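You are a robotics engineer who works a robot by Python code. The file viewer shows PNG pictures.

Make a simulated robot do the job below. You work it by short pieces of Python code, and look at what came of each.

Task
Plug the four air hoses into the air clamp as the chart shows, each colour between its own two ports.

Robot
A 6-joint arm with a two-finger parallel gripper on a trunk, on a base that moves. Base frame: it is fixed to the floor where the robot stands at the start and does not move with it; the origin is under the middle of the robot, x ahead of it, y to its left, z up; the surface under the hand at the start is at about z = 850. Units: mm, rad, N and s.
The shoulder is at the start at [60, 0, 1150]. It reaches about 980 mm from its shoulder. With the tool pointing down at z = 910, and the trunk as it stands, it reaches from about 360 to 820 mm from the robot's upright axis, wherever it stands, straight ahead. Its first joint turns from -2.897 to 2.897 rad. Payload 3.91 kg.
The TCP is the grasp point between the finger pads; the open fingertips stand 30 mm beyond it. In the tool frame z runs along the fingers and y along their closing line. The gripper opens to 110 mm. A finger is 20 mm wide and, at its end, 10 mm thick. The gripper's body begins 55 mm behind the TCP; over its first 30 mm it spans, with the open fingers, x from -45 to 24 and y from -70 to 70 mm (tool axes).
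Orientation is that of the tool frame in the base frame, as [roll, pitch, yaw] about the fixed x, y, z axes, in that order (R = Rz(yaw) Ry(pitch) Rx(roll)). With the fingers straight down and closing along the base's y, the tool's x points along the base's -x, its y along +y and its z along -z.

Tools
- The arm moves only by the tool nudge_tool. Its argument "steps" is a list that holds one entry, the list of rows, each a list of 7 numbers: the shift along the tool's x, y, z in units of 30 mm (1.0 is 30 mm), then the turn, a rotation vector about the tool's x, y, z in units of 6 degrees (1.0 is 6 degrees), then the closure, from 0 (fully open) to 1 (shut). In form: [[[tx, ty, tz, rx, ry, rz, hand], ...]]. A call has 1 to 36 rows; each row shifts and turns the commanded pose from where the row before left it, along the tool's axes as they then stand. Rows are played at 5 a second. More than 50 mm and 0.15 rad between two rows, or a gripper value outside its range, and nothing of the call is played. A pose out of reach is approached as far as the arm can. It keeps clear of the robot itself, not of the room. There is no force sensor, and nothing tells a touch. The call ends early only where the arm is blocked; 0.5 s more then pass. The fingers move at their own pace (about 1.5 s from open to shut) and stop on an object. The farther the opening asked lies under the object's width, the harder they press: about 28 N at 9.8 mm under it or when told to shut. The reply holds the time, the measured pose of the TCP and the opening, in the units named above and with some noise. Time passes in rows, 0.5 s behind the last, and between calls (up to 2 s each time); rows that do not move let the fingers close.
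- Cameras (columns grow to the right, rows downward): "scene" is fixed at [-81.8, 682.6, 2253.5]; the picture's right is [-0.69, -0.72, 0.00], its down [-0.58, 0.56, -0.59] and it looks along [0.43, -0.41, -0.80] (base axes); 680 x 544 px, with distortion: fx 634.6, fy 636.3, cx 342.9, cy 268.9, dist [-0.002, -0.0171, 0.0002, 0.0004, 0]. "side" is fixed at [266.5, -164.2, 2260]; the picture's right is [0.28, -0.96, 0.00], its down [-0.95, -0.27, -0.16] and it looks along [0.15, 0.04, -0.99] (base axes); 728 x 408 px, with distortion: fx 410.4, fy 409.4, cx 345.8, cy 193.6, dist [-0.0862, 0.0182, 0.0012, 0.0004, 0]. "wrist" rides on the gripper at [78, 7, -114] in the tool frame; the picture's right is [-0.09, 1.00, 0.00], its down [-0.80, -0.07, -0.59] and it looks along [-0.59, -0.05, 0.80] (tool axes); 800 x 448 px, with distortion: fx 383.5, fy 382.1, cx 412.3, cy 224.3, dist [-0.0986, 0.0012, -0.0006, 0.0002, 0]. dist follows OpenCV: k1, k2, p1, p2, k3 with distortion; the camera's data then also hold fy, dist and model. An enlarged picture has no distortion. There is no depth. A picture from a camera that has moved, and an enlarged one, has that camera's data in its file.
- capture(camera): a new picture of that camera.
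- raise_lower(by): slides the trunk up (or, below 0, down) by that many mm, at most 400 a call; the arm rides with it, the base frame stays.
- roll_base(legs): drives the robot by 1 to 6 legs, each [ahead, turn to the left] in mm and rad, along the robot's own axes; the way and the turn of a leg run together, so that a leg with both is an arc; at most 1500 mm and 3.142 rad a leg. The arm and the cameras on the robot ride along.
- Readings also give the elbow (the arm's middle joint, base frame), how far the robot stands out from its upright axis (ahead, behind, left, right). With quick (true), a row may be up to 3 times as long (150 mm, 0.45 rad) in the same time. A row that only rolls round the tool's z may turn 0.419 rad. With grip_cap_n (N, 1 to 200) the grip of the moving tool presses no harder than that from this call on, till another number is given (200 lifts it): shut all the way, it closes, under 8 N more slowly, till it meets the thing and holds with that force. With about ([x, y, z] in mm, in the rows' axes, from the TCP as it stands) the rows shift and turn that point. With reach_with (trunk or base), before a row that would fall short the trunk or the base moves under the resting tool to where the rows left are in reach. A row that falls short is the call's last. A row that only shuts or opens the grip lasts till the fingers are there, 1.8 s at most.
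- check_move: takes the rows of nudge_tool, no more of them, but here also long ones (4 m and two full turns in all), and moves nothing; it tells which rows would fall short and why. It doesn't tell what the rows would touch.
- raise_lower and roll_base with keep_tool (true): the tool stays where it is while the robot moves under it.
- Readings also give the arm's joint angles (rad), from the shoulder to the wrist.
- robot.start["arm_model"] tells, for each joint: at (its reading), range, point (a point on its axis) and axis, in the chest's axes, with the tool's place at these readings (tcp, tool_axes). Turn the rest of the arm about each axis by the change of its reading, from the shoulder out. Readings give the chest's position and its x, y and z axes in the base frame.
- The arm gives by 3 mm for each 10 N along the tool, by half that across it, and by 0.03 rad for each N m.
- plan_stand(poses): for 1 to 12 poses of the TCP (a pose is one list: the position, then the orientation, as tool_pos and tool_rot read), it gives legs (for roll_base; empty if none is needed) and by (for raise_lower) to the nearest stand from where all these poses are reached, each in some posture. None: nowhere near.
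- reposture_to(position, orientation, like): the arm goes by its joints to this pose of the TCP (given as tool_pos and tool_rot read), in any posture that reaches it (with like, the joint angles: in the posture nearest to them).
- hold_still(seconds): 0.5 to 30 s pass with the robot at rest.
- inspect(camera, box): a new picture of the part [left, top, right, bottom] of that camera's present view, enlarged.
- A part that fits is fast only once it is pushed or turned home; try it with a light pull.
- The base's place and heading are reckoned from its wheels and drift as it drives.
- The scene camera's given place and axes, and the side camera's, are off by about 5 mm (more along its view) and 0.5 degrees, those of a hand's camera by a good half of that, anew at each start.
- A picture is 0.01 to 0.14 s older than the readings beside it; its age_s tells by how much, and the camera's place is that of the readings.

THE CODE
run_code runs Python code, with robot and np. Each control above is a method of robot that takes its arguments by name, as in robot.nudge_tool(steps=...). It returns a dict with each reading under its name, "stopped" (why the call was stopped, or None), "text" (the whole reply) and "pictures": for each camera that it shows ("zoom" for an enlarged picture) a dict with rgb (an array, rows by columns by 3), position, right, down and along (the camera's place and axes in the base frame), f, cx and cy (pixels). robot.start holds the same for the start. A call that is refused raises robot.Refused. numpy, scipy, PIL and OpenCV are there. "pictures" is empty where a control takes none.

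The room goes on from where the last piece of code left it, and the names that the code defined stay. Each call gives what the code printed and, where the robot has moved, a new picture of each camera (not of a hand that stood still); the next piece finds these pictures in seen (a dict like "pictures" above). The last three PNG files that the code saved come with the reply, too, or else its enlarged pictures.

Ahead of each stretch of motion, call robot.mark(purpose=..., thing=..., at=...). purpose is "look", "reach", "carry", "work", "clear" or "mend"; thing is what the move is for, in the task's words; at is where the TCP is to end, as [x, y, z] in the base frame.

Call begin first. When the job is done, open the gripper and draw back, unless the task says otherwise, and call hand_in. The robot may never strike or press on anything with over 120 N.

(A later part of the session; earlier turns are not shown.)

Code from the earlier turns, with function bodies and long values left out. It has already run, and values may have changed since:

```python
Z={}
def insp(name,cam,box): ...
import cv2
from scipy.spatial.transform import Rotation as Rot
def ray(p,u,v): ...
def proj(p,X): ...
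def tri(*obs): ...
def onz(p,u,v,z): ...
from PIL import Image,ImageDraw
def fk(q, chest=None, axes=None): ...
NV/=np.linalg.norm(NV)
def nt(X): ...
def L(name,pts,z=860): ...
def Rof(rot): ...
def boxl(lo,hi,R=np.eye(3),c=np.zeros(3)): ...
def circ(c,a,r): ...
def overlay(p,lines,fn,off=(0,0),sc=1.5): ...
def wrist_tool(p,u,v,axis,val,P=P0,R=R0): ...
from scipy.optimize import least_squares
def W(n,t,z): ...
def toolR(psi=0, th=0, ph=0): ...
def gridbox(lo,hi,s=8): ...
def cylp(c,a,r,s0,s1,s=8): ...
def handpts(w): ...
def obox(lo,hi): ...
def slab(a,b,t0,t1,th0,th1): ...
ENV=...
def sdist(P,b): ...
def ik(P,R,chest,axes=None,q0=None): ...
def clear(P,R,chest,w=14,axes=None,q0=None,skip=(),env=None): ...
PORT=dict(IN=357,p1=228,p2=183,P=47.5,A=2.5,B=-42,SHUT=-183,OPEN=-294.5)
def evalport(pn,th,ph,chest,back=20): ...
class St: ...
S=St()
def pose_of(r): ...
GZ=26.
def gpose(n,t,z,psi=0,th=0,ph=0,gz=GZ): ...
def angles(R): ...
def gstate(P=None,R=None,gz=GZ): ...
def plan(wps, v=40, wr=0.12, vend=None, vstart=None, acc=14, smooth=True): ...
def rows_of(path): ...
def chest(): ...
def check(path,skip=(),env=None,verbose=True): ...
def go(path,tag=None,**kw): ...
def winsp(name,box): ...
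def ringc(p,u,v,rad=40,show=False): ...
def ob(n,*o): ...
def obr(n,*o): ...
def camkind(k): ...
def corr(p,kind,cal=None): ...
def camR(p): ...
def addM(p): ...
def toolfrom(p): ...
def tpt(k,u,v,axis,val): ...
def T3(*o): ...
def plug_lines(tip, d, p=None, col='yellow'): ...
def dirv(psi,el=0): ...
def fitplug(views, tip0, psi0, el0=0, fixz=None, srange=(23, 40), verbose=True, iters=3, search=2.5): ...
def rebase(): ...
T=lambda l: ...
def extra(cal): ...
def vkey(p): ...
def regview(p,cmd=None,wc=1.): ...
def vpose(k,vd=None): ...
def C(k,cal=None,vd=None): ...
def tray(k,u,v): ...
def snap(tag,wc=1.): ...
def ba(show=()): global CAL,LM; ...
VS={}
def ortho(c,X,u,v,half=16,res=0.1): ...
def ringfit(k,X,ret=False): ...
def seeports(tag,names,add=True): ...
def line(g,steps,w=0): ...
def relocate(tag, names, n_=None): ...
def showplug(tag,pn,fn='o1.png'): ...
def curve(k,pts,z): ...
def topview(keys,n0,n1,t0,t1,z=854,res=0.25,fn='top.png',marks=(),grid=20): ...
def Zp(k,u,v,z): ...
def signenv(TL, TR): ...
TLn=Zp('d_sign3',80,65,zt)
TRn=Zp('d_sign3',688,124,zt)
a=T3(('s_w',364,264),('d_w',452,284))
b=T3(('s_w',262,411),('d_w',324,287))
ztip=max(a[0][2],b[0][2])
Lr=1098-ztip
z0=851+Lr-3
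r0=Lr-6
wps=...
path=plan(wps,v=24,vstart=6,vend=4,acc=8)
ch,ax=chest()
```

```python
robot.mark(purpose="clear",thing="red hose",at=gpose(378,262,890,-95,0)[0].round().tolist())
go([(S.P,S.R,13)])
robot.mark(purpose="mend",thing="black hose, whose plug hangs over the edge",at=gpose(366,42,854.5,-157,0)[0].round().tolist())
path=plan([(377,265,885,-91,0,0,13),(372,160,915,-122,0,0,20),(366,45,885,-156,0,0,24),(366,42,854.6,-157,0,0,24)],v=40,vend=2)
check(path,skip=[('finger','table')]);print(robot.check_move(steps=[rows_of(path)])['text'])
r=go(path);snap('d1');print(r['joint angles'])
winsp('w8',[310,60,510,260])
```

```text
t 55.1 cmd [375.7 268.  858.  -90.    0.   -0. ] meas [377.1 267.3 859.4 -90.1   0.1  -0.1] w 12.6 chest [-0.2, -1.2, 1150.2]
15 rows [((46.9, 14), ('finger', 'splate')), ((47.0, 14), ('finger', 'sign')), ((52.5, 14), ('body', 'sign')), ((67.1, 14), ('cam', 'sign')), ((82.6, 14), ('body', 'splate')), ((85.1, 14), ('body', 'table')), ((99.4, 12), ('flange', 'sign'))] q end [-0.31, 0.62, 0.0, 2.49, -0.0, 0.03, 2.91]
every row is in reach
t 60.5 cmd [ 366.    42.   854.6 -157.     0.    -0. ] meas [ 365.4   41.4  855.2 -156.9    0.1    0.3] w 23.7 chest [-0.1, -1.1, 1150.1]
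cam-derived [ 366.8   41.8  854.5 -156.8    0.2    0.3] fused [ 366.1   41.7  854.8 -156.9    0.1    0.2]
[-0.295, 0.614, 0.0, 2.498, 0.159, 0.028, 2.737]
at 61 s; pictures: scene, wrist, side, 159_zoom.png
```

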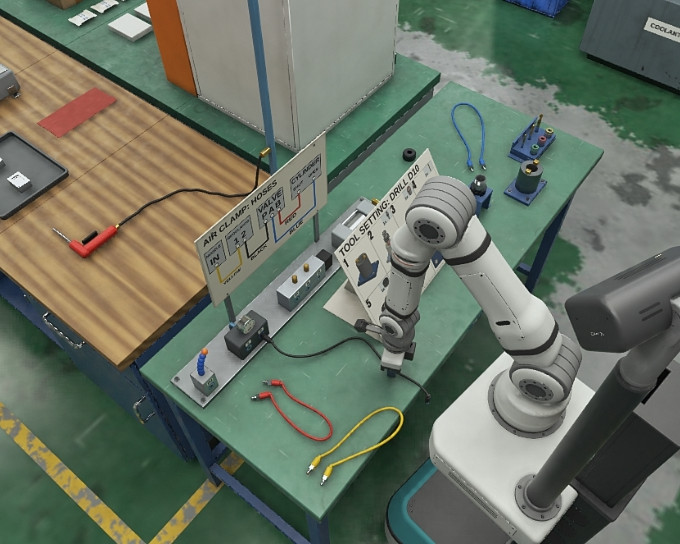

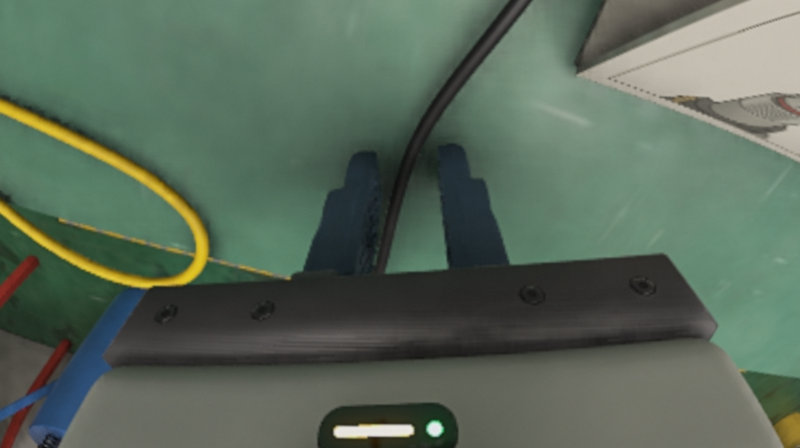

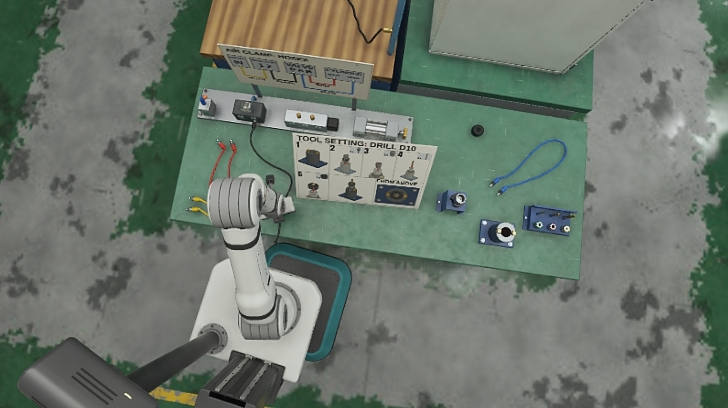

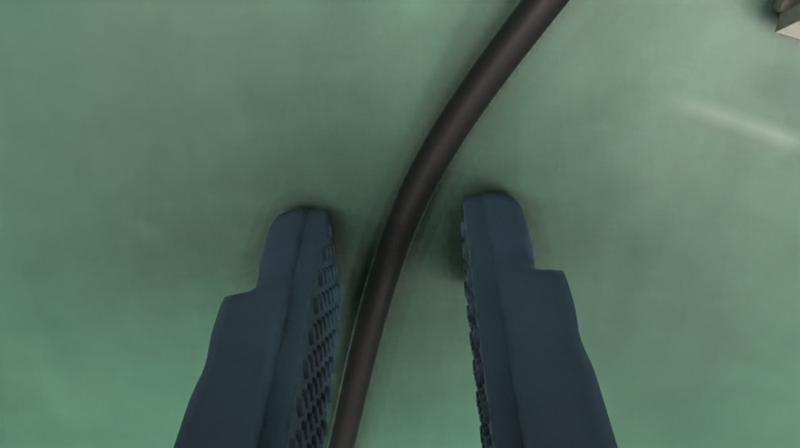

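```python
go([(S.P,S.R,1.5)])
robot.mark(purpose="mend",thing="black hose, free plug back onto the table",at=gpose(455,90,856,0,0)[0].round().tolist())
path=plan([(368,52,930,-153,0,0,1.5),(385,105,990,-118,0,0,1.5),(455,135,1000,-55,0,0,1.5),(540,95,992,0,0,0,1.5)],v=26,wr=0.13,vend=4,acc=8)
check(path,skip=[('finger','table')]);print(robot.check_move(steps=[rows_of(path)])['text'])
r=go(path);snap('d2')
insp('s_w','scene',[255,290,385,400]);insp('d_w','side',[225,115,315,195])
```

```text
t 61.5 cmd [ 366.    42.   854.6 -157.     0.    -0. ] meas [ 365.7   41.4  854.8 -157.     0.1    0.3] w 5.4 chest [-0.1, -1.1, 1150.1]
27 rows [((32.9, 26), ('body', 'sign')), ((51.8, 0), ('finger', 'splate')), ((52.1, 0), ('finger', 'sign')), ((58.2, 26), ('flange', 'sign')), ((70.2, 0), ('cam', 'sign')), ((91.5, 26), ('wrist', 'sign')), ((92.3, 0), ('body', 'splate'))] q end [-0.35, 0.5, 0.0, 1.94, -0.0, 0.7, 0.21]
every row is in reach
t 69.4 cmd [540.  95. 992.  -0.   0.  -0.] meas [540.9  93.5 991.1   0.    0.1  -0.1] w 5.4 chest [0.2, -1.1, 1150.1]
cam-derived [540.8  94.5 991.    0.    0.   -0. ] fused [540.6  94.3 991.4   0.    0.   -0.1]
at 70 s; pictures: scene, wrist, side, 165_zoom.png, 166_zoom.png
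```

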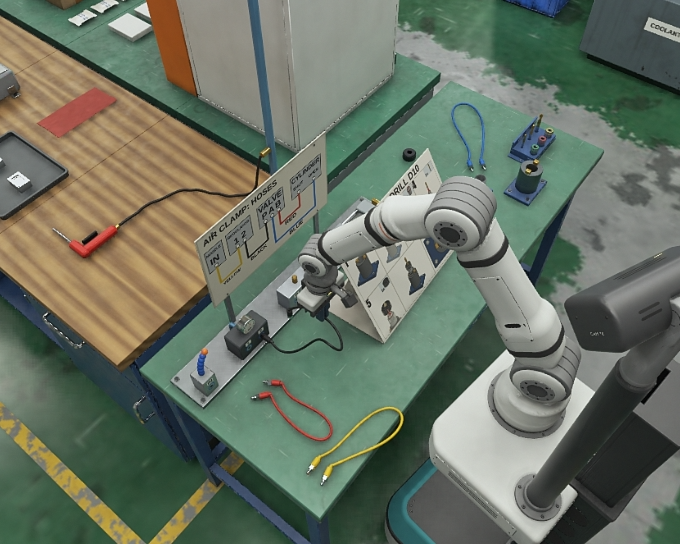

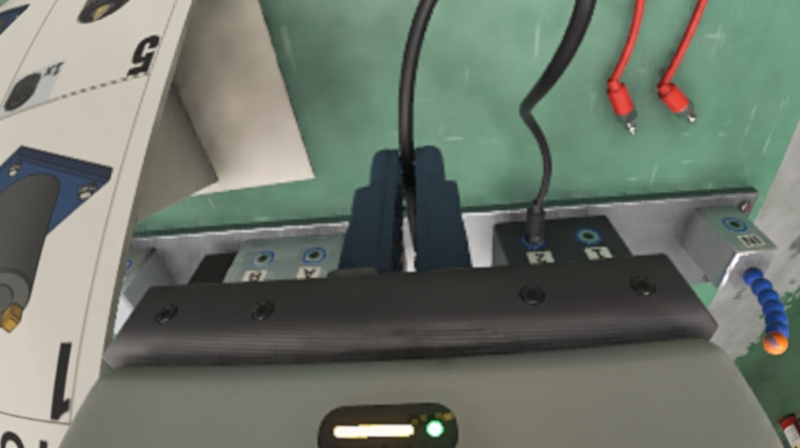

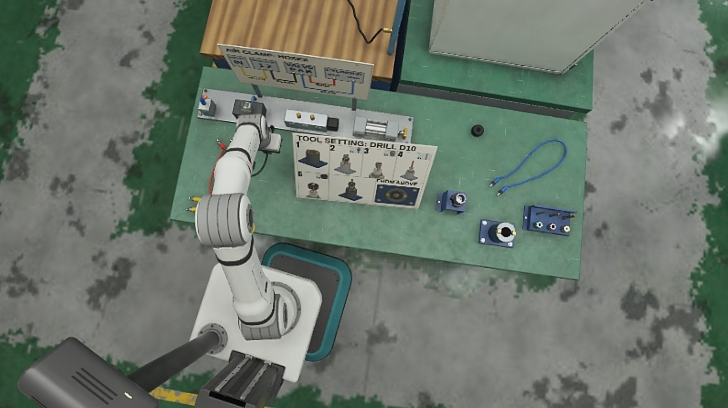

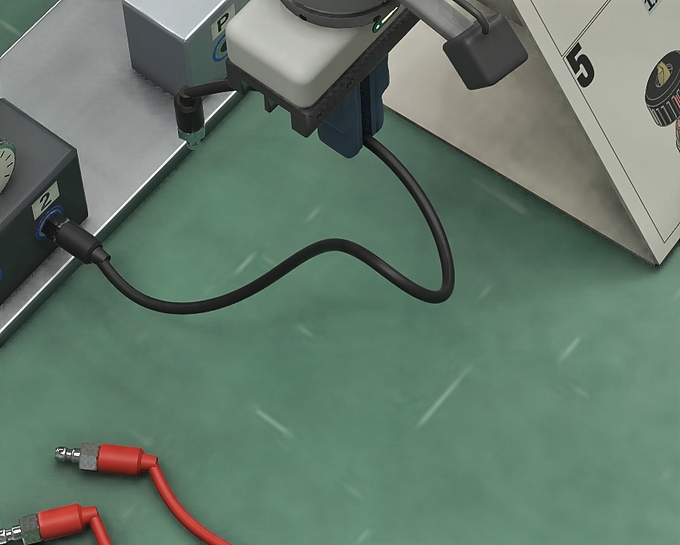

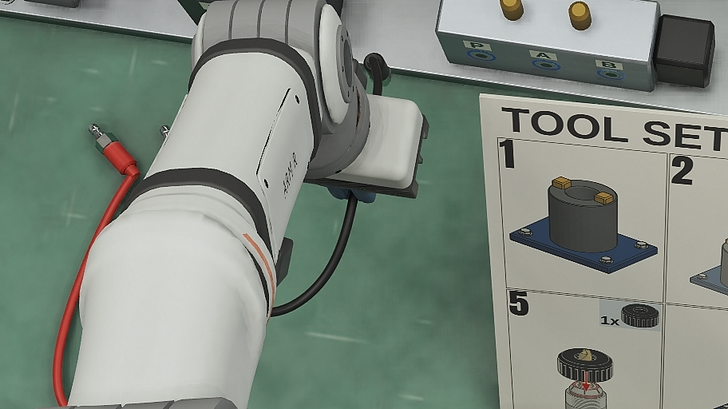

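```python
print(T3(('s_w',186,92),('d_w',373,62)),T3(('s_w',195,146),('d_w',382,92)))
relocate('d2',['IN','p1','A','B'])
winsp('w9',[90,50,350,310]);winsp('w9b',[0,200,200,448])
```

```text
(array([634.5, 107. , 948.9]), array([1.1, 1.1])) (array([629.8, 108.2, 903.5]), array([2.7, 2.7]))
rings [('IN', np.float64(9.0), 72), ('p1', np.float64(9.07), 72), ('A', np.float64(8.97), 72), ('B', np.float64(9.0), 72)] res 0.3 G [540.6  93.8 992.    0.   -0.   -0. ]
at 70 s; pictures: 171_zoom.png, 172_zoom.png, 173_zoom.png
```

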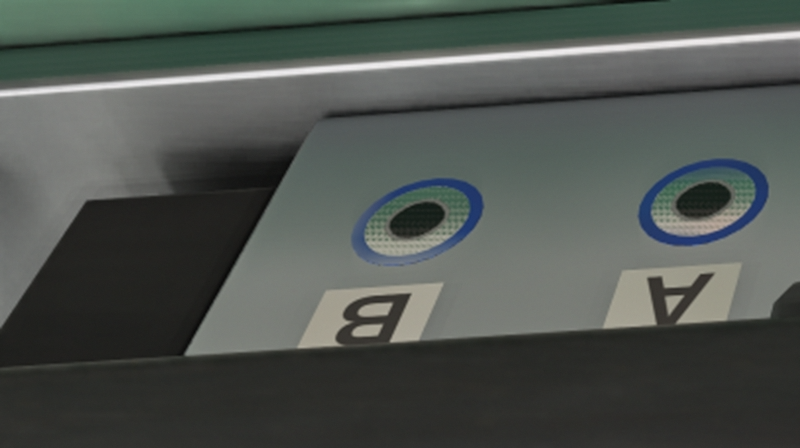

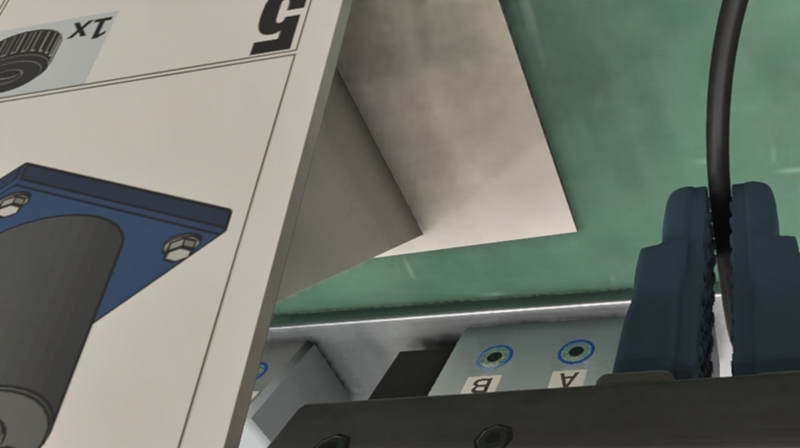

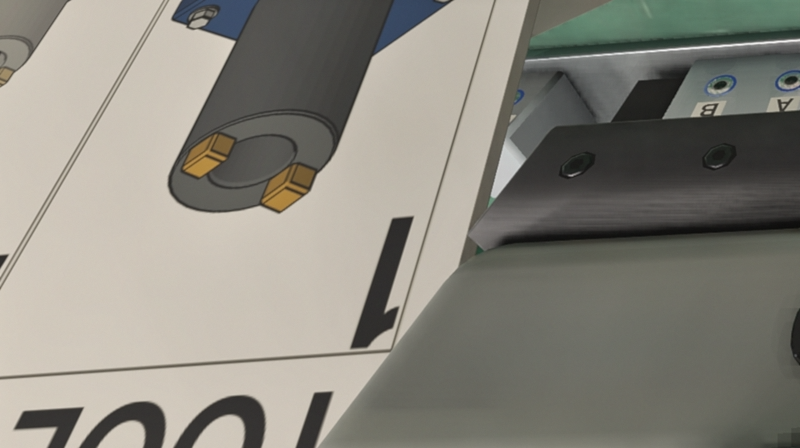

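```python
def onplane(k,u,v,axis,val):
    o,d=ray(C(k),u,v);o=nt(o);d=nt(d);return o+d*(val-o[axis])/d[axis]
f0=Zp('w9',424,234,853.5);print('foot',f0,Zp('w9',340,68,853.5),'plate',Zp('w9',577,231,853.5),Zp('w9',376,257,853.5),'edge',onplane('w9',277,302,1,f0[1]+1))
path=plan([(522,88,944,0,0,0,1.5),(503,86,914,0,0,0,1.5),(476,84,888,0,0,0,1.5),(464,84,862,0,0,0,1.5)],v=16,vend=4)
check(path,skip=[('finger','table')])
r=go(path);snap('d3')
insp('s_w','scene',[255,290,385,400])
```

```text
foot [609.  -74.9 853.5] [522.3 -78.6 853.5] plate [614.6   7.5 853.5] [ 620.7 -107.1  853.5] edge [577.8 -73.9 956.7]
11 rows [((24.9, 7), ('body', 'sign')), ((49.3, 4), ('flange', 'sign')), ((59.6, 4), ('wrist', 'sign')), ((60.6, 7), ('finger', 'sign')), ((65.4, 10), ('finger', 'splate')), ((92.5, 10), ('body', 'table')), ((99.5, 9), ('body', 'splate'))] q end [-0.37, 0.67, 0.0, 2.19, -0.0, 0.27, 0.23]
t 72.5 cmd [464.  84. 862.  -0.   0.  -0.] meas [464.6  82.5 861.9  -0.1  -0.1  -0.1] w 5.4 chest [-0.1, -1.1, 1150.2]
cam-derived [464.7  81.3 862.3   0.   -0.   -0.1] fused [464.4  82.6 862.1  -0.   -0.   -0.1]
at 73 s; pictures: scene, wrist, side, 176_zoom.png
```

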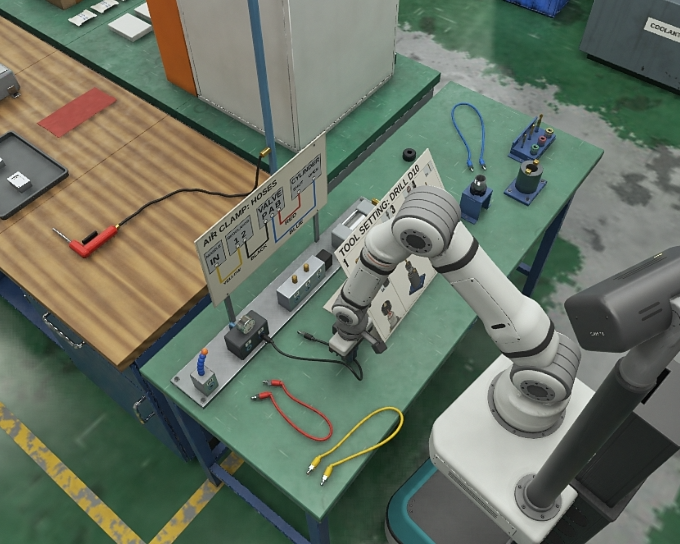

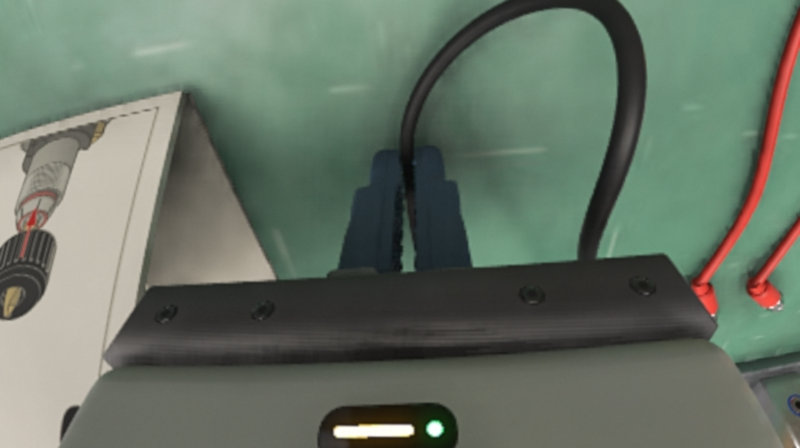

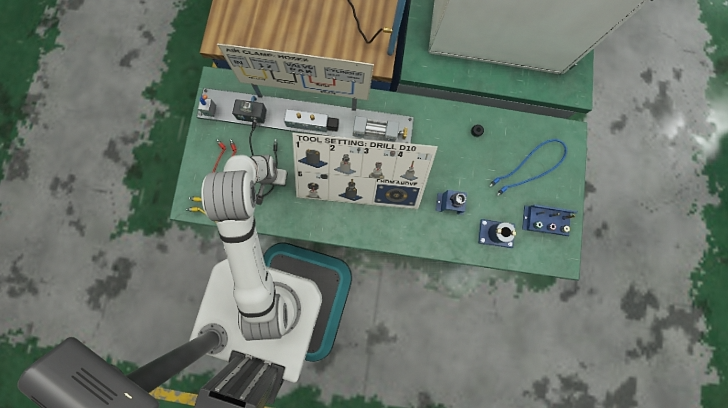

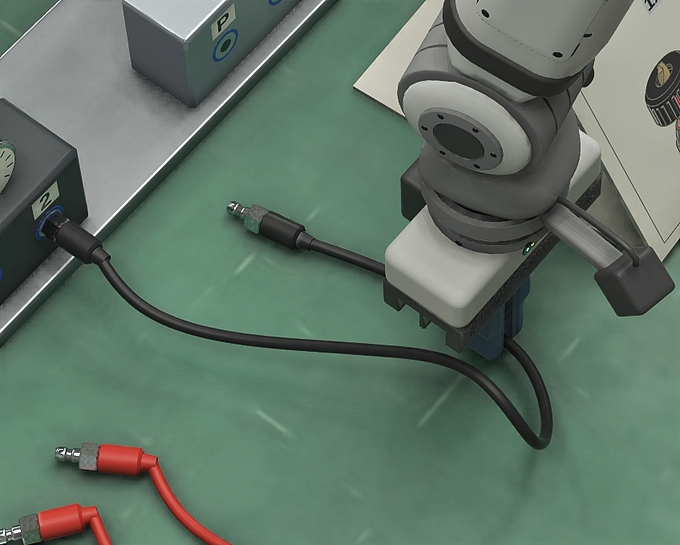

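```python
robot.mark(purpose="clear",thing="black hose",at=gpose(470,84,890,0,0)[0].round().tolist())
go([(S.P,S.R,9),(S.P,S.R,9),(S.P,S.R,16)])
robot.mark(purpose="reach",thing="black hose, second plug",at=gpose(582,100,857,8,0)[0].round().tolist())
path=plan([(470,85,885,0,0,0,22),(530,94,912,4,0,0,30)],v=30,vend=8)
check(path,skip=[('finger','table')])
r=go(path);snap('e1')
insp('s_w','scene',[255,290,385,400]);insp('d_w','side',[245,125,305,170])
```

```text
t 74.2 cmd [464.  84. 862.  -0.   0.  -0.] meas [464.7  82.2 861.8  -0.2   0.   -0. ] w 16.5 chest [-0.0, -1.1, 1150.1]
5 rows [((25.8, 0), ('body', 'sign')), ((51.8, 3), ('flange', 'sign')), ((57.1, 4), ('wrist', 'sign')), ((57.5, 1), ('finger', 'sign')), ((64.9, 0), ('finger', 'splate')), ((86.9, 4), ('fore', 'sign'))] q end [-0.36, 0.64, 0.0, 1.99, -0.0, 0.51, 0.15]
t 76.2 cmd [530.  94. 912.   4.   0.  -0.] meas [531.2  90.2 911.2   3.8   0.1  -0.1] w 29.4 chest [0.1, -1.1, 1150.1]
cam-derived [531.1  90.9 911.2   4.    0.1  -0.1] fused [530.7  91.7 911.5   3.9   0.1  -0.1]
at 76 s; pictures: scene, wrist, side, 181_zoom.png, 182_zoom.png
```

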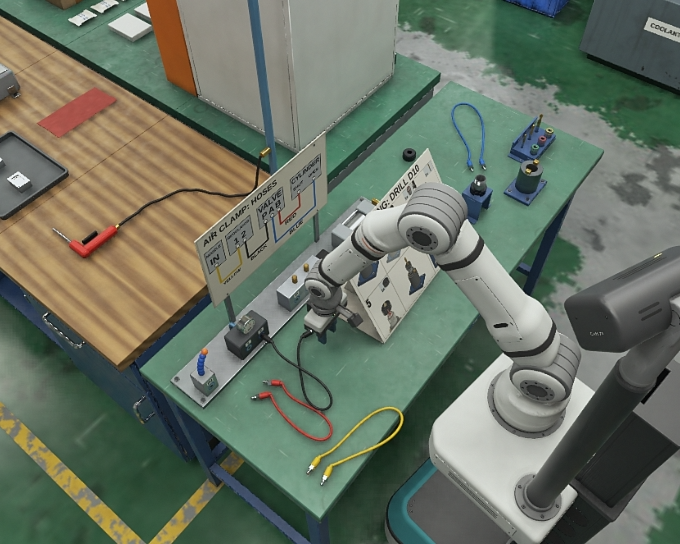

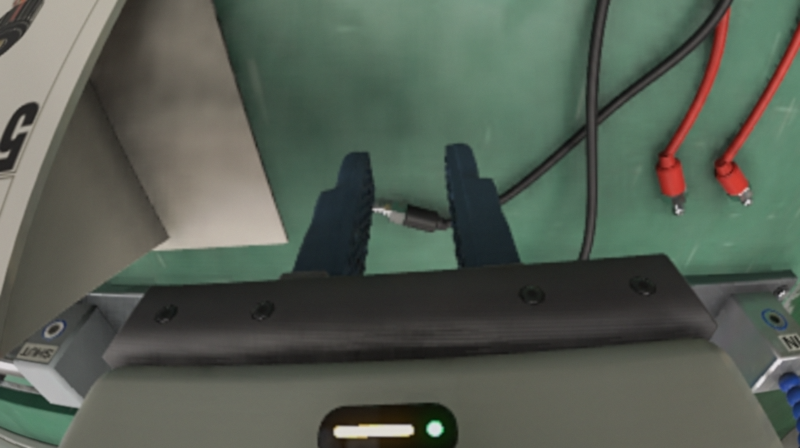

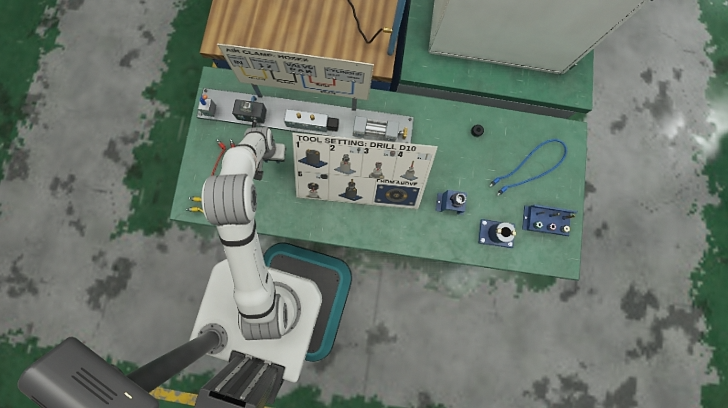

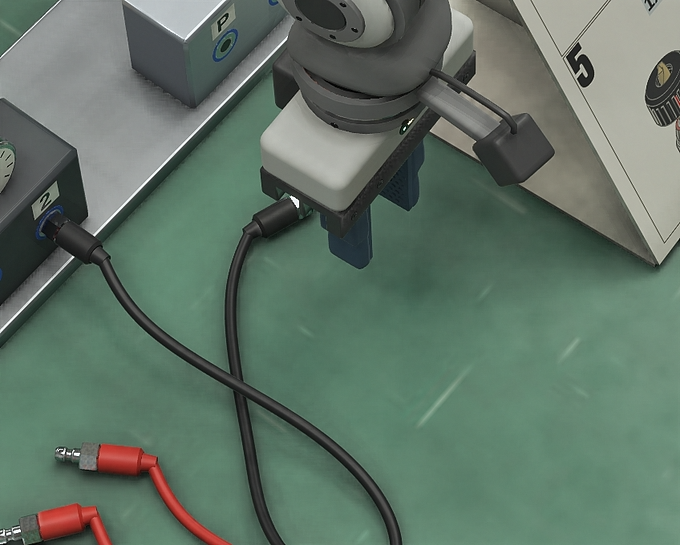

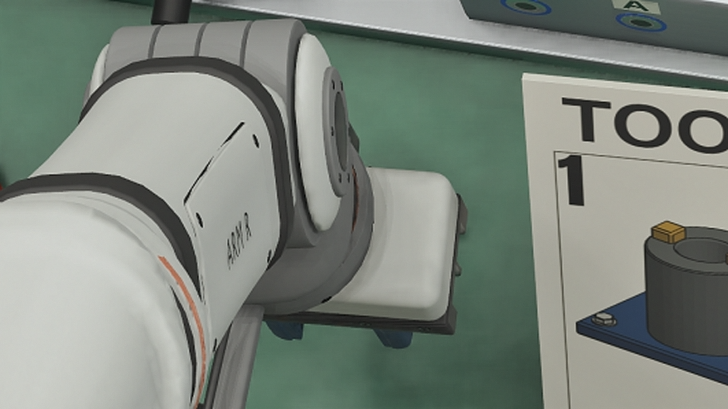

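```python
VS[vkey(Z['e1'])]=[.8,.8,.8,2,2,2]
seeports('e1',['SHUT','IN']);ba(list(PORT))
winsp('w10',[355,175,475,245]);insp('s_k','scene',[290,315,330,350]);insp('s_w','scene',[240,310,400,450])
```

```text
SHUT off(t,z) 0.94 -0.61 r 9.06 n 72 e 0.04
IN off(t,z) 1.16 -0.56 r 8.99 n 72 e 0.03
cal [ 1.1  0.3  2.1 -1.9 -0.6  0.9] cost 14.8
IN [666.3 357.4 892.4]
p1 [666.1 227.5 892.4]
p2 [666.1 182.5 892.4]
P [665.9  47.6 892.4]
A [665.9   2.6 892.4]
B [665.8 -42.2 892.4]
SHUT [ 665.7 -182.3  892.4]
OPEN [ 665.6 -292.1  892.4]
outliers []
at 76 s; pictures: 186_zoom.png, 187_zoom.png, 188_zoom.png
```

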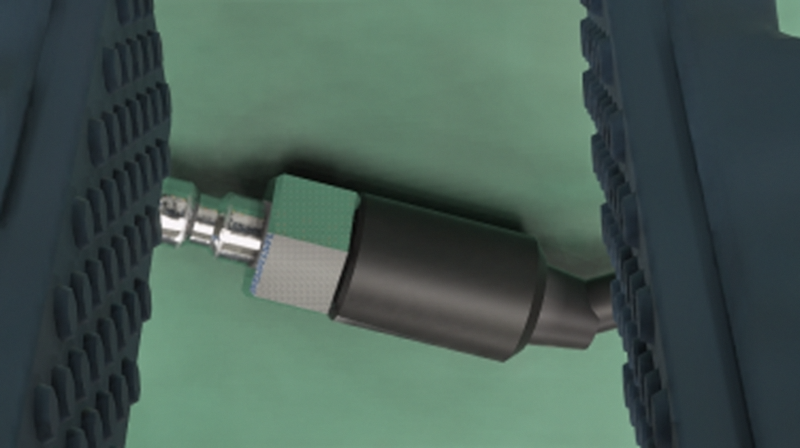

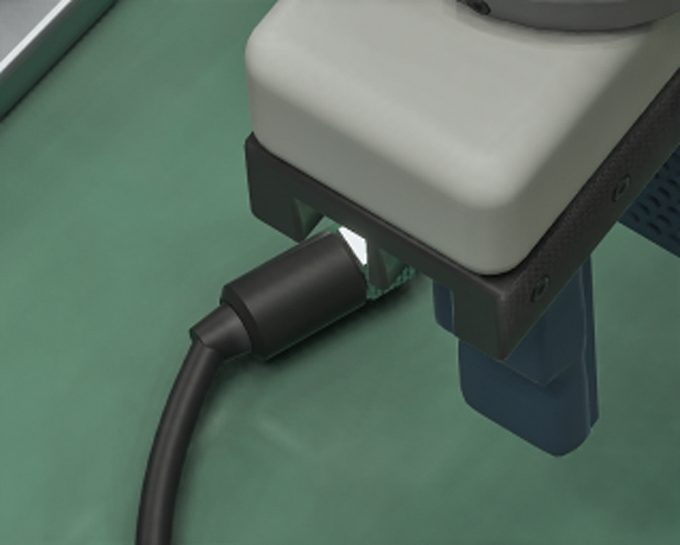

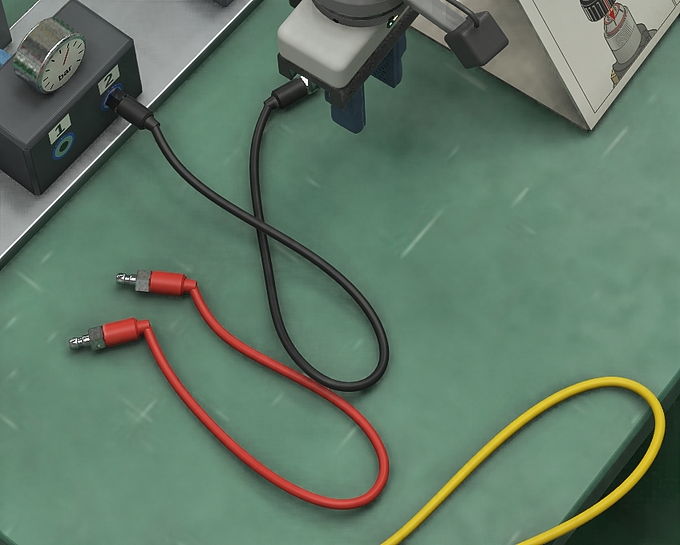

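```python
def fitplug(views,psi0=None,fixz=857.6,srange=(24,39),iters=3,search=2.5,el0=0,show=True,elsig=3):
    # views: {key:[(u,v,s),...]}
    cs=[(C(k),v) for k,v in views.items()]
    pts=[(s,onz(c,u,v,fixz or 857.6)) for c,l in cs for u,v,s in l];A=np.array([[1,-s] for s,_ in pts]);sol=np.linalg.lstsq(A,np.array([p for _,p in pts]),rcond=None)[0]
    dd=nt(sol[1]);x=np.r_[nt(sol[0]),np.degrees(np.arctan2(dd[1],dd[0])) if psi0 is None else psi0,el0]
    def geom(x):return W(*x[:3]),dirv(x[3],x[4])
    for it in range(iters):
        tip,d=geom(x);E=[]
        for c,l in cs:
            im=cv2.GaussianBlur(c['rgb'].astype(np.float32),(0,0),1.0)
            e=np.cross(d,tip-c['position']);e/=np.linalg.norm(e)
            for s in np.linspace(*srange,8):
                for sg in(-1,1):
                    rr=np.linspace(7-search,7+search,41);uv=proj(c,tip-d*s+sg*np.outer(rr,e)).astype(np.float32)
                    val=cv2.remap(im,uv[None,:,0],uv[None,:,1],cv2.INTER_LINEAR)[0];g=(val[:,1]-np.maximum(val[:,0],val[:,2]))/(val.sum(1)/3+20)
                    gr=np.gradient(g);j=np.argmax(gr[2:-2])+2
                    if gr[j]>0.003 and g[-1]>0.05:E.append((c,uv[j]))
        def f(y):
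            tip,d=geom(y);res=[]
            for c,uv in E:
                o,r=ray(c,*uv);nn=np.cross(r,d);nn/=np.linalg.norm(nn);res.append((abs((o-tip)@nn)-y[5])/0.5)
            for c,l in cs:
                for u,v,s in l:
                    o,r=ray(c,u,v);w=tip-d*s-o;res+=list((w-r*(w@r))/0.4)
            res+=[(y[5]-6.7)/0.5,(y[4]-el0)/elsig]
            if fixz:res.append(((tip-d*30)[2]-fixz)/0.5)
            return res
        s_=least_squares(f,np.r_[x,7],loss='soft_l1');x=s_.x[:5]
    tip,d=geom(x)
    print('tip',x[:3],'psi %.1f el %.1f r %.2f'%(x[3],x[4],s_.x[5]),'grip(32)',nt(tip-32*d),'rms',np.sqrt(np.mean(s_.fun**2)).round(2),len(E))
    if show:
        ims=[]
        for c,l in cs:
            overlay(c,plug_lines(tip,d,c),'tmp.jpg',sc=1);im=np.array(Image.open('tmp.jpg'));uv=proj(c,tip-25*d)[0];h=int(38*c['f']/((tip-c['position'])@c['along']))
            ims.append(cv2.warpAffine(im,np.array([[200/h,0,200-uv[0]*200/h],[0,200/h,200-uv[1]*200/h]]),(400,400)))
        Image.fromarray(np.hstack(ims)).save('fit.png')
    return tip,d,x[3],x[4]
k2=fitplug({'w10':[(590,315,49.5),(348,256,21.7)],'s_k':[(205,342,49.5)]})
def wedge_env():
    E=signenv(TLn[:2],TRn[:2]);return E
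def signenv(TL,TR):
    a=np.array(TL);b=np.array(TR);ang=np.arctan2((a-b)[0],(a-b)[1]);Rz=Rot.from_euler('z',-ang).as_matrix();mid=np.r_[(a+b)/2,0]
    def mv(bx):c,h,R=bx;return(Rz@c+mid,h,Rz@R)
    return dict(sign=mv(slab((-151,852),(0.5,1116),-211,211,0,4)),strut=mv(slab((32,853),(-31,1060),-131,131,-40,0)),splate=mv(obox((-151,-211,850),(41,211,854))))
ENV.update(signenv(TLn[:2],TRn[:2]))
for n in PORT:PORT[n]=nt(LM[n])[1]
def evalport(pn,th,ph,ch=None,s=32,stand=4,w=22):
    out=[];R=toolR(0,th,ph);ch0,ax=chest();ch=ch0 if ch is None else ch
    for n in (665.9+13-s,665.9-stand-s):
        P=W(n,PORT[pn],892.4)-R[:,2]*GZ
        res,q,ok=clear(P,R,ch,w=w,axes=ax);out+=res
        if not ok:out.append((-99,'ik',''))
    out.sort();seen_=set();o=[]
    for d,a,b in out:
        if (a,b) not in seen_:seen_.add((a,b));o.append((d,a,b))
    return o[:4]
for th in(-10,-5,0):
    for ph in(0,10,20):print(th,ph,evalport('P',th,ph))
```

```text
tip [584.2  65.6 857.3] psi -106.7 el -1.2 r 6.43 grip(32) [593.4  96.2 858. ] rms 1.13 32
-10 0 [(0.1, 'wrist', 'sign'), (8.6, 'finger', 'valve'), (16.7, 'flange', 'sign'), (17.7, 'fore', 'sign')]
-10 10 [(8.6, 'finger', 'valve'), (24.7, 'finger', 'rail'), (29.6, 'wrist', 'sign'), (32.7, 'finger', 'table')]
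-10 20 [(8.6, 'finger', 'valve'), (21.4, 'finger', 'rail'), (29.4, 'finger', 'table'), (32.4, 'finger', 'btn1')]
-5 0 [(5.3, 'wrist', 'sign'), (8.8, 'finger', 'valve'), (18.9, 'fore', 'sign'), (24.7, 'flange', 'sign')]
-5 10 [(8.8, 'finger', 'valve'), (24.3, 'finger', 'rail'), (31.2, 'finger', 'btn1'), (33.5, 'finger', 'table')]
-5 20 [(8.8, 'finger', 'valve'), (21.0, 'finger', 'rail'), (30.2, 'finger', 'table'), (31.1, 'finger', 'btn1')]
0 0 [(9.1, 'finger', 'valve'), (21.7, 'wrist', 'sign'), (24.7, 'fore', 'sign'), (26.2, 'body', 'btn1')]
0 10 [(9.1, 'finger', 'valve'), (23.8, 'finger', 'rail'), (29.1, 'body', 'btn1'), (29.1, 'finger', 'btn1')]
0 20 [(9.1, 'finger', 'valve'), (20.5, 'finger', 'rail'), (29.1, 'finger', 'btn1'), (31.0, 'finger', 'table')]
at 76 s; pictures: fit.png
```

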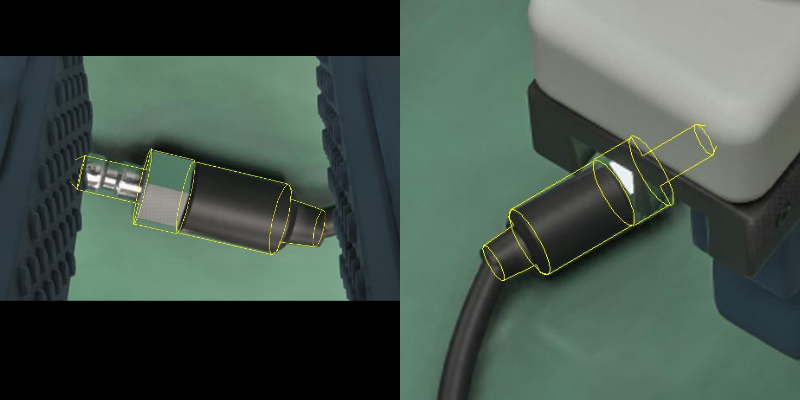

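```python
def rebase(d):S.P=S.P+W(*d)
rebase((0.7,-1.6,-0.3))
g=nt(k2[0]-32*k2[1]);psi=k2[2]
path=plan([(572,97,905,-70,0,0,30),(g[0],g[1],880,psi,0,0,30),(g[0],g[1],857.0,psi,0,0,30)],v=30,wr=0.14,vend=2)
check(path,skip=[('finger','table')])
r=go(path);snap('e2');winsp('e2c',[350,125,470,245])
overlay(C('e2c'),plug_lines(k2[0],k2[1],C('e2c'),'cyan'),'o1.png')
P,R=vpose('e2');print(R.T@(k2[0]-P))
```

```text
17 rows [((25.8, 16), ('body', 'valve')), ((30.4, 3), ('body', 'sign')), ((33.8, 15), ('finger', 'rail')), ((46.4, 14), ('finger', 'valve')), ((46.7, 14), ('wrist', 'sign')), ((48.2, 16), ('fore', 'sign')), ((49.1, 16), ('cam', 'gauge'))] q end [-0.33, 0.84, 0.0, 1.77, -0.0, 0.53, 2.06]
t 80.0 cmd [ 593.4   96.2  857.  -106.7    0.    -0. ] meas [ 594.    96.6  857.1 -106.3   -0.1    0.2] w 29.4 chest [0.1, -1.0, 1150.2]
cam-derived [ 595.5   97.4  855.7 -106.3   -0.     0.2] fused [ 594.3   96.8  856.6 -106.4   -0.1    0.1]
[-32.8  -0.9  25.3]
at 80 s; pictures: scene, wrist, side, o1.png
```

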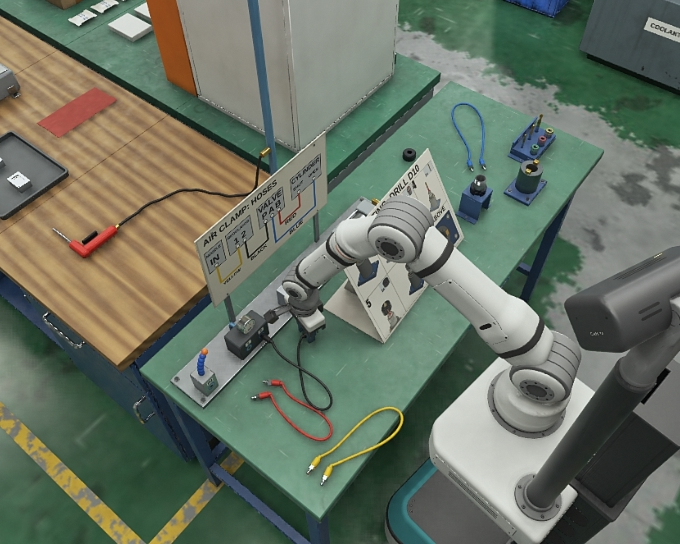

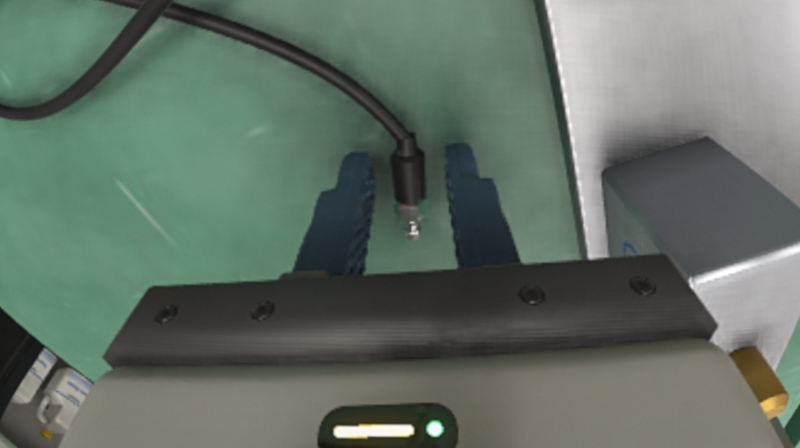

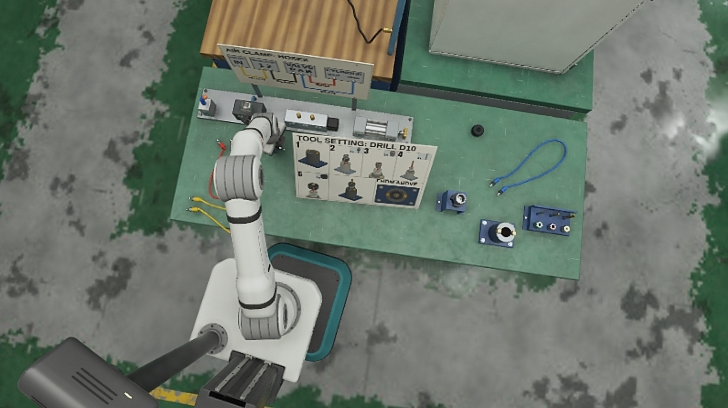

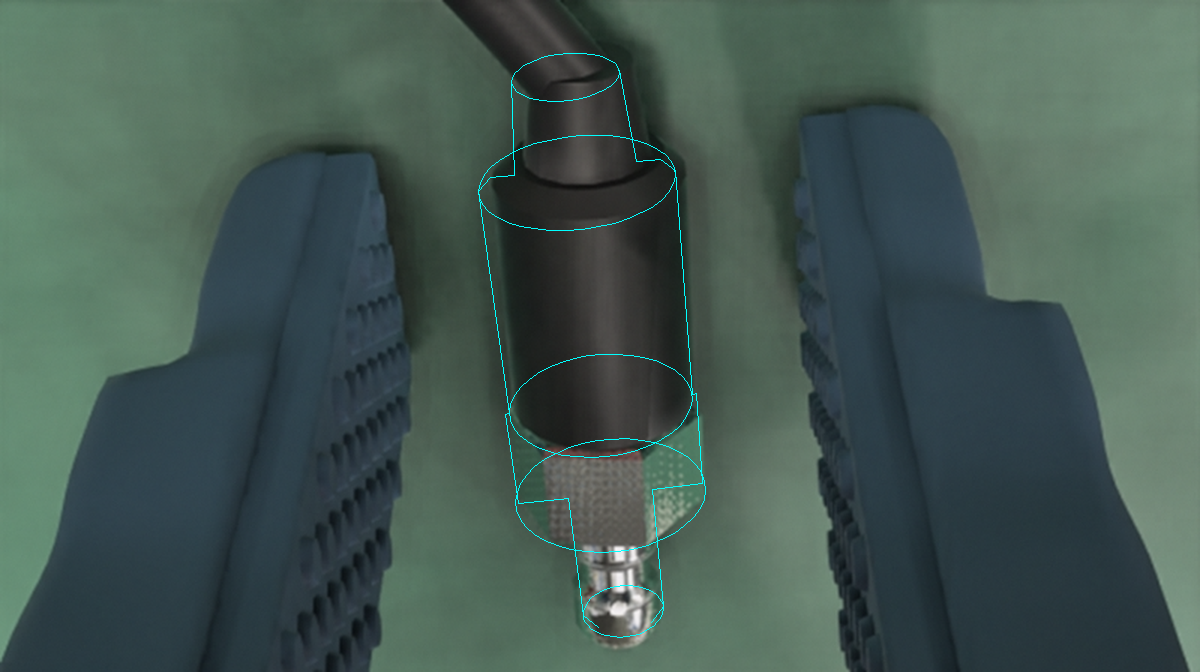

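```python
go([(S.P,S.R,0)])
tipT=np.array([-32.8,0,24.9]);dT=np.array([-1,0,0.])
def prepose(pn,th,ph,stand=4.5):
    R=toolR(0.1,th,ph);P=LM[pn]-NV*stand-R@tipT;return gstate(P,R)
g=prepose('P',0,0,5);print(g)
robot.mark(purpose="carry",thing="black hose to valve port P",at=gpose(g[0]+18,*g[1:])[0].round().tolist())
path=plan([(596,90,884,-92,0,0,0),(608,62,896,-30,0,0,0),(*g,0)],v=30,wr=0.14)
check(path,skip=[('finger','table')])
r=go(path);snap('e3');relocate('e3',['p1','A','B','SHUT']);e=showplug('e3','P')
```

```text
t 81.0 cmd [ 593.4   96.2  857.  -106.7    0.    -0. ] meas [ 594.4   96.4  857.6 -106.9   -0.2    0.1] w 12.6 chest [-0.0, -1.1, 1150.1]
[628.1  47.5 891.3   0.1   0.   -0. ]
16 rows [((11.8, 11), ('wrist', 'sign')), ((23.1, 14), ('fore', 'sign')), ((27.8, 15), ('finger', 'valve')), ((29.4, 11), ('flange', 'sign')), ((30.1, 15), ('body', 'btn1')), ((30.7, 0), ('body', 'valve')), ((30.7, 15), ('finger', 'rail'))] q end [-0.24, 0.82, 0.0, 1.67, -0.0, 0.65, 0.1]
t 84.7 cmd [628.1  47.5 891.3   0.1   0.   -0. ] meas [627.3  47.8 890.1   0.2  -0.1   0.1] w 12.6 chest [-0.0, -0.9, 1150.1]
cam-derived [627.5  48.3 889.4   0.2  -0.    0.2] fused [627.6  47.9 890.3   0.2  -0.    0.1]
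rings [('p1', np.float64(9.03), 72), ('A', np.float64(8.99), 45), ('B', np.float64(9.02), 72), ('SHUT', np.float64(9.08), 71)] res 0.6 G [627.7  48.2 890.8   0.2  -0.    0.1]
tip - port (n,t,z) [-5.5  0.8 -0.4] dir [100.    0.4   0.1]
at 85 s; pictures: scene, wrist, side, o1.png
```

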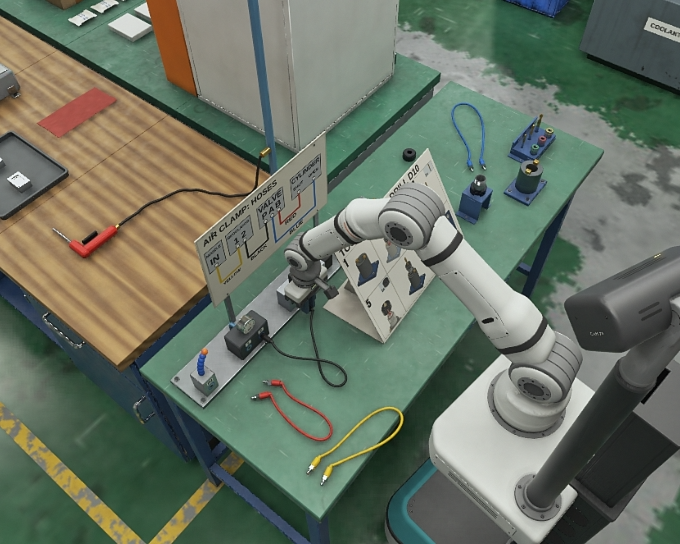

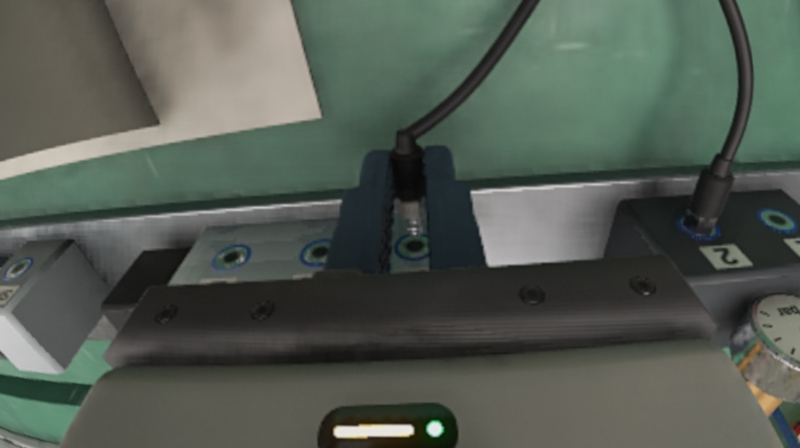

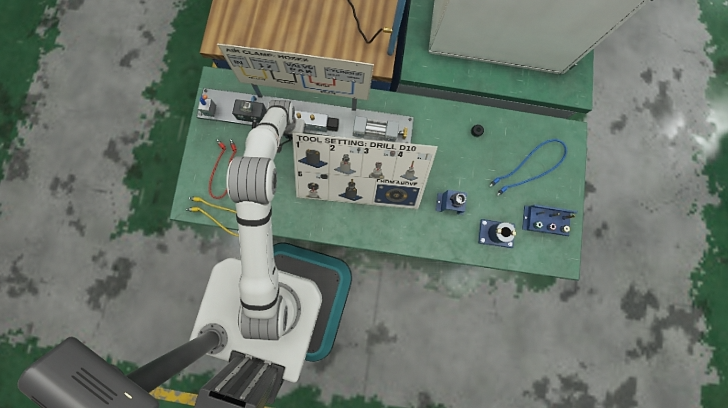

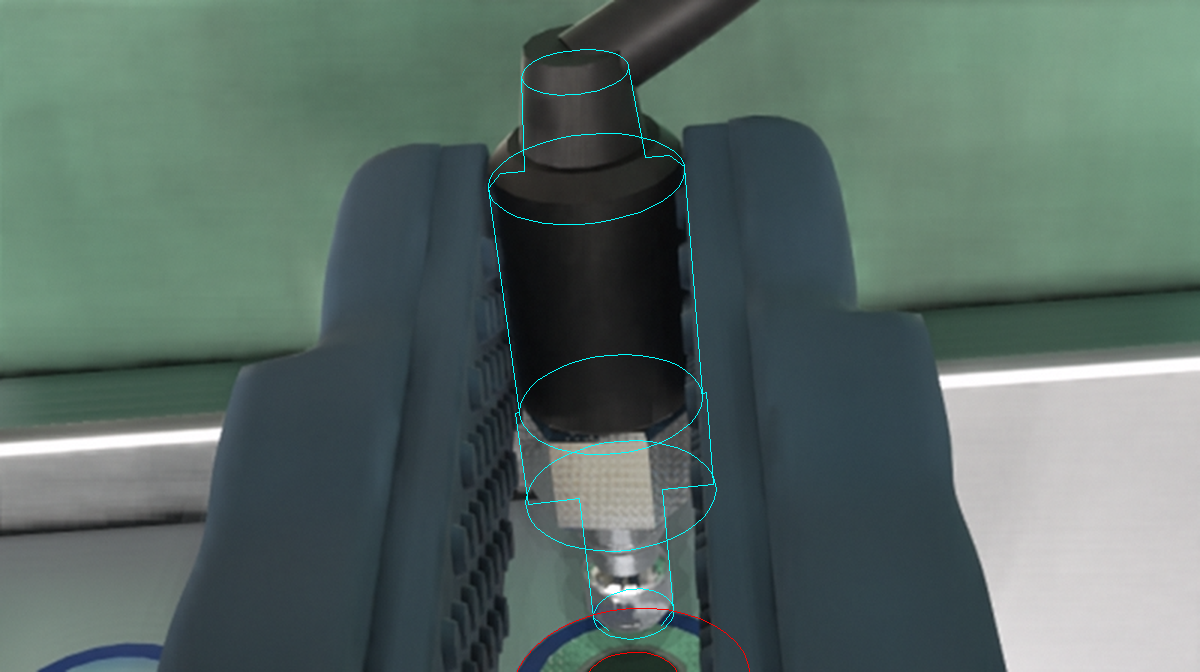

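```python
insp('s_k','scene',[285,285,325,320])
Image.fromarray(np.hstack([Z['e2c']['rgb'][:,280:520],Z['e3c']['rgb'][:,280:520],Z['w4c']['rgb'][:,280:520]])).resize((1440,896),Image.LANCZOS).save('o1.png')
Image.fromarray(Z['s_k']['rgb']).save('o2.png')
```

```text
at 85 s; pictures: o1.png, o2.png
```

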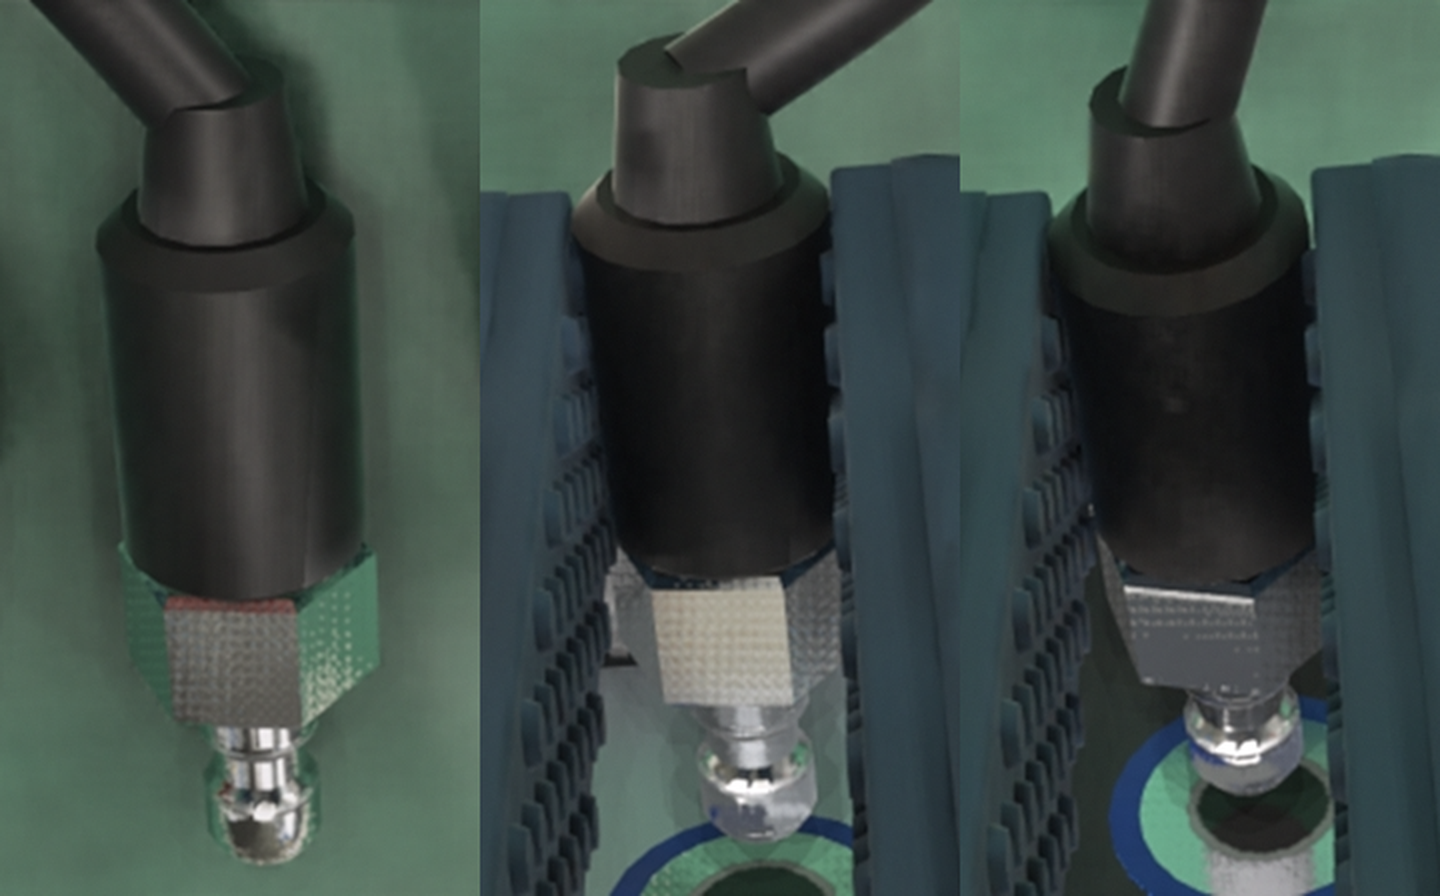

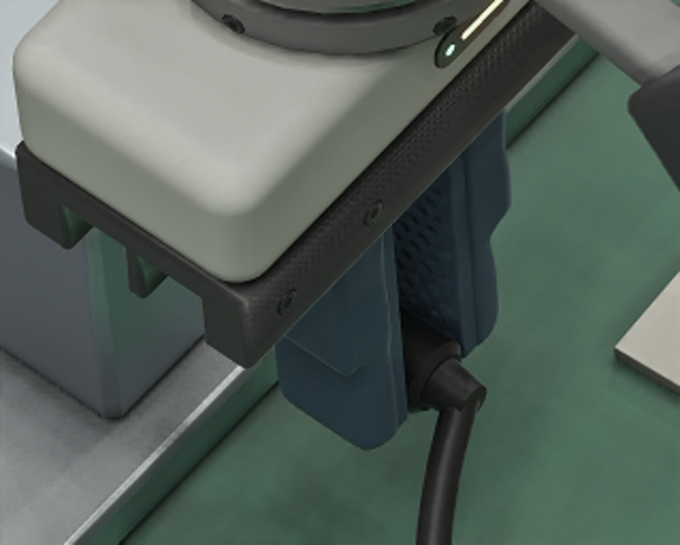

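```python
P,R=vpose('e3');X,e=tri((C('s_k'),476,399),(C('e3c'),381,30));print(R.T@(X-P),e)
T=lambda l:l@R.T+P;c=C('s_k')
L_=[T(l) for l in boxl((-10,6.5,0),(10,16.5,30))+boxl((-10,-16.5,0),(10,-6.5,30))]
overlay(c,L_+plug_lines(T(np.array([-31.3,0,24.9])),R@dT,c,'cyan')+plug_lines(T(np.array([-32.8,0,27.1])),R@dT,c,'red'),'o1.png',sc=2)
```

```text
[18.6  0.  24.1] [0.1 0.1]
at 85 s; pictures: o1.png
```

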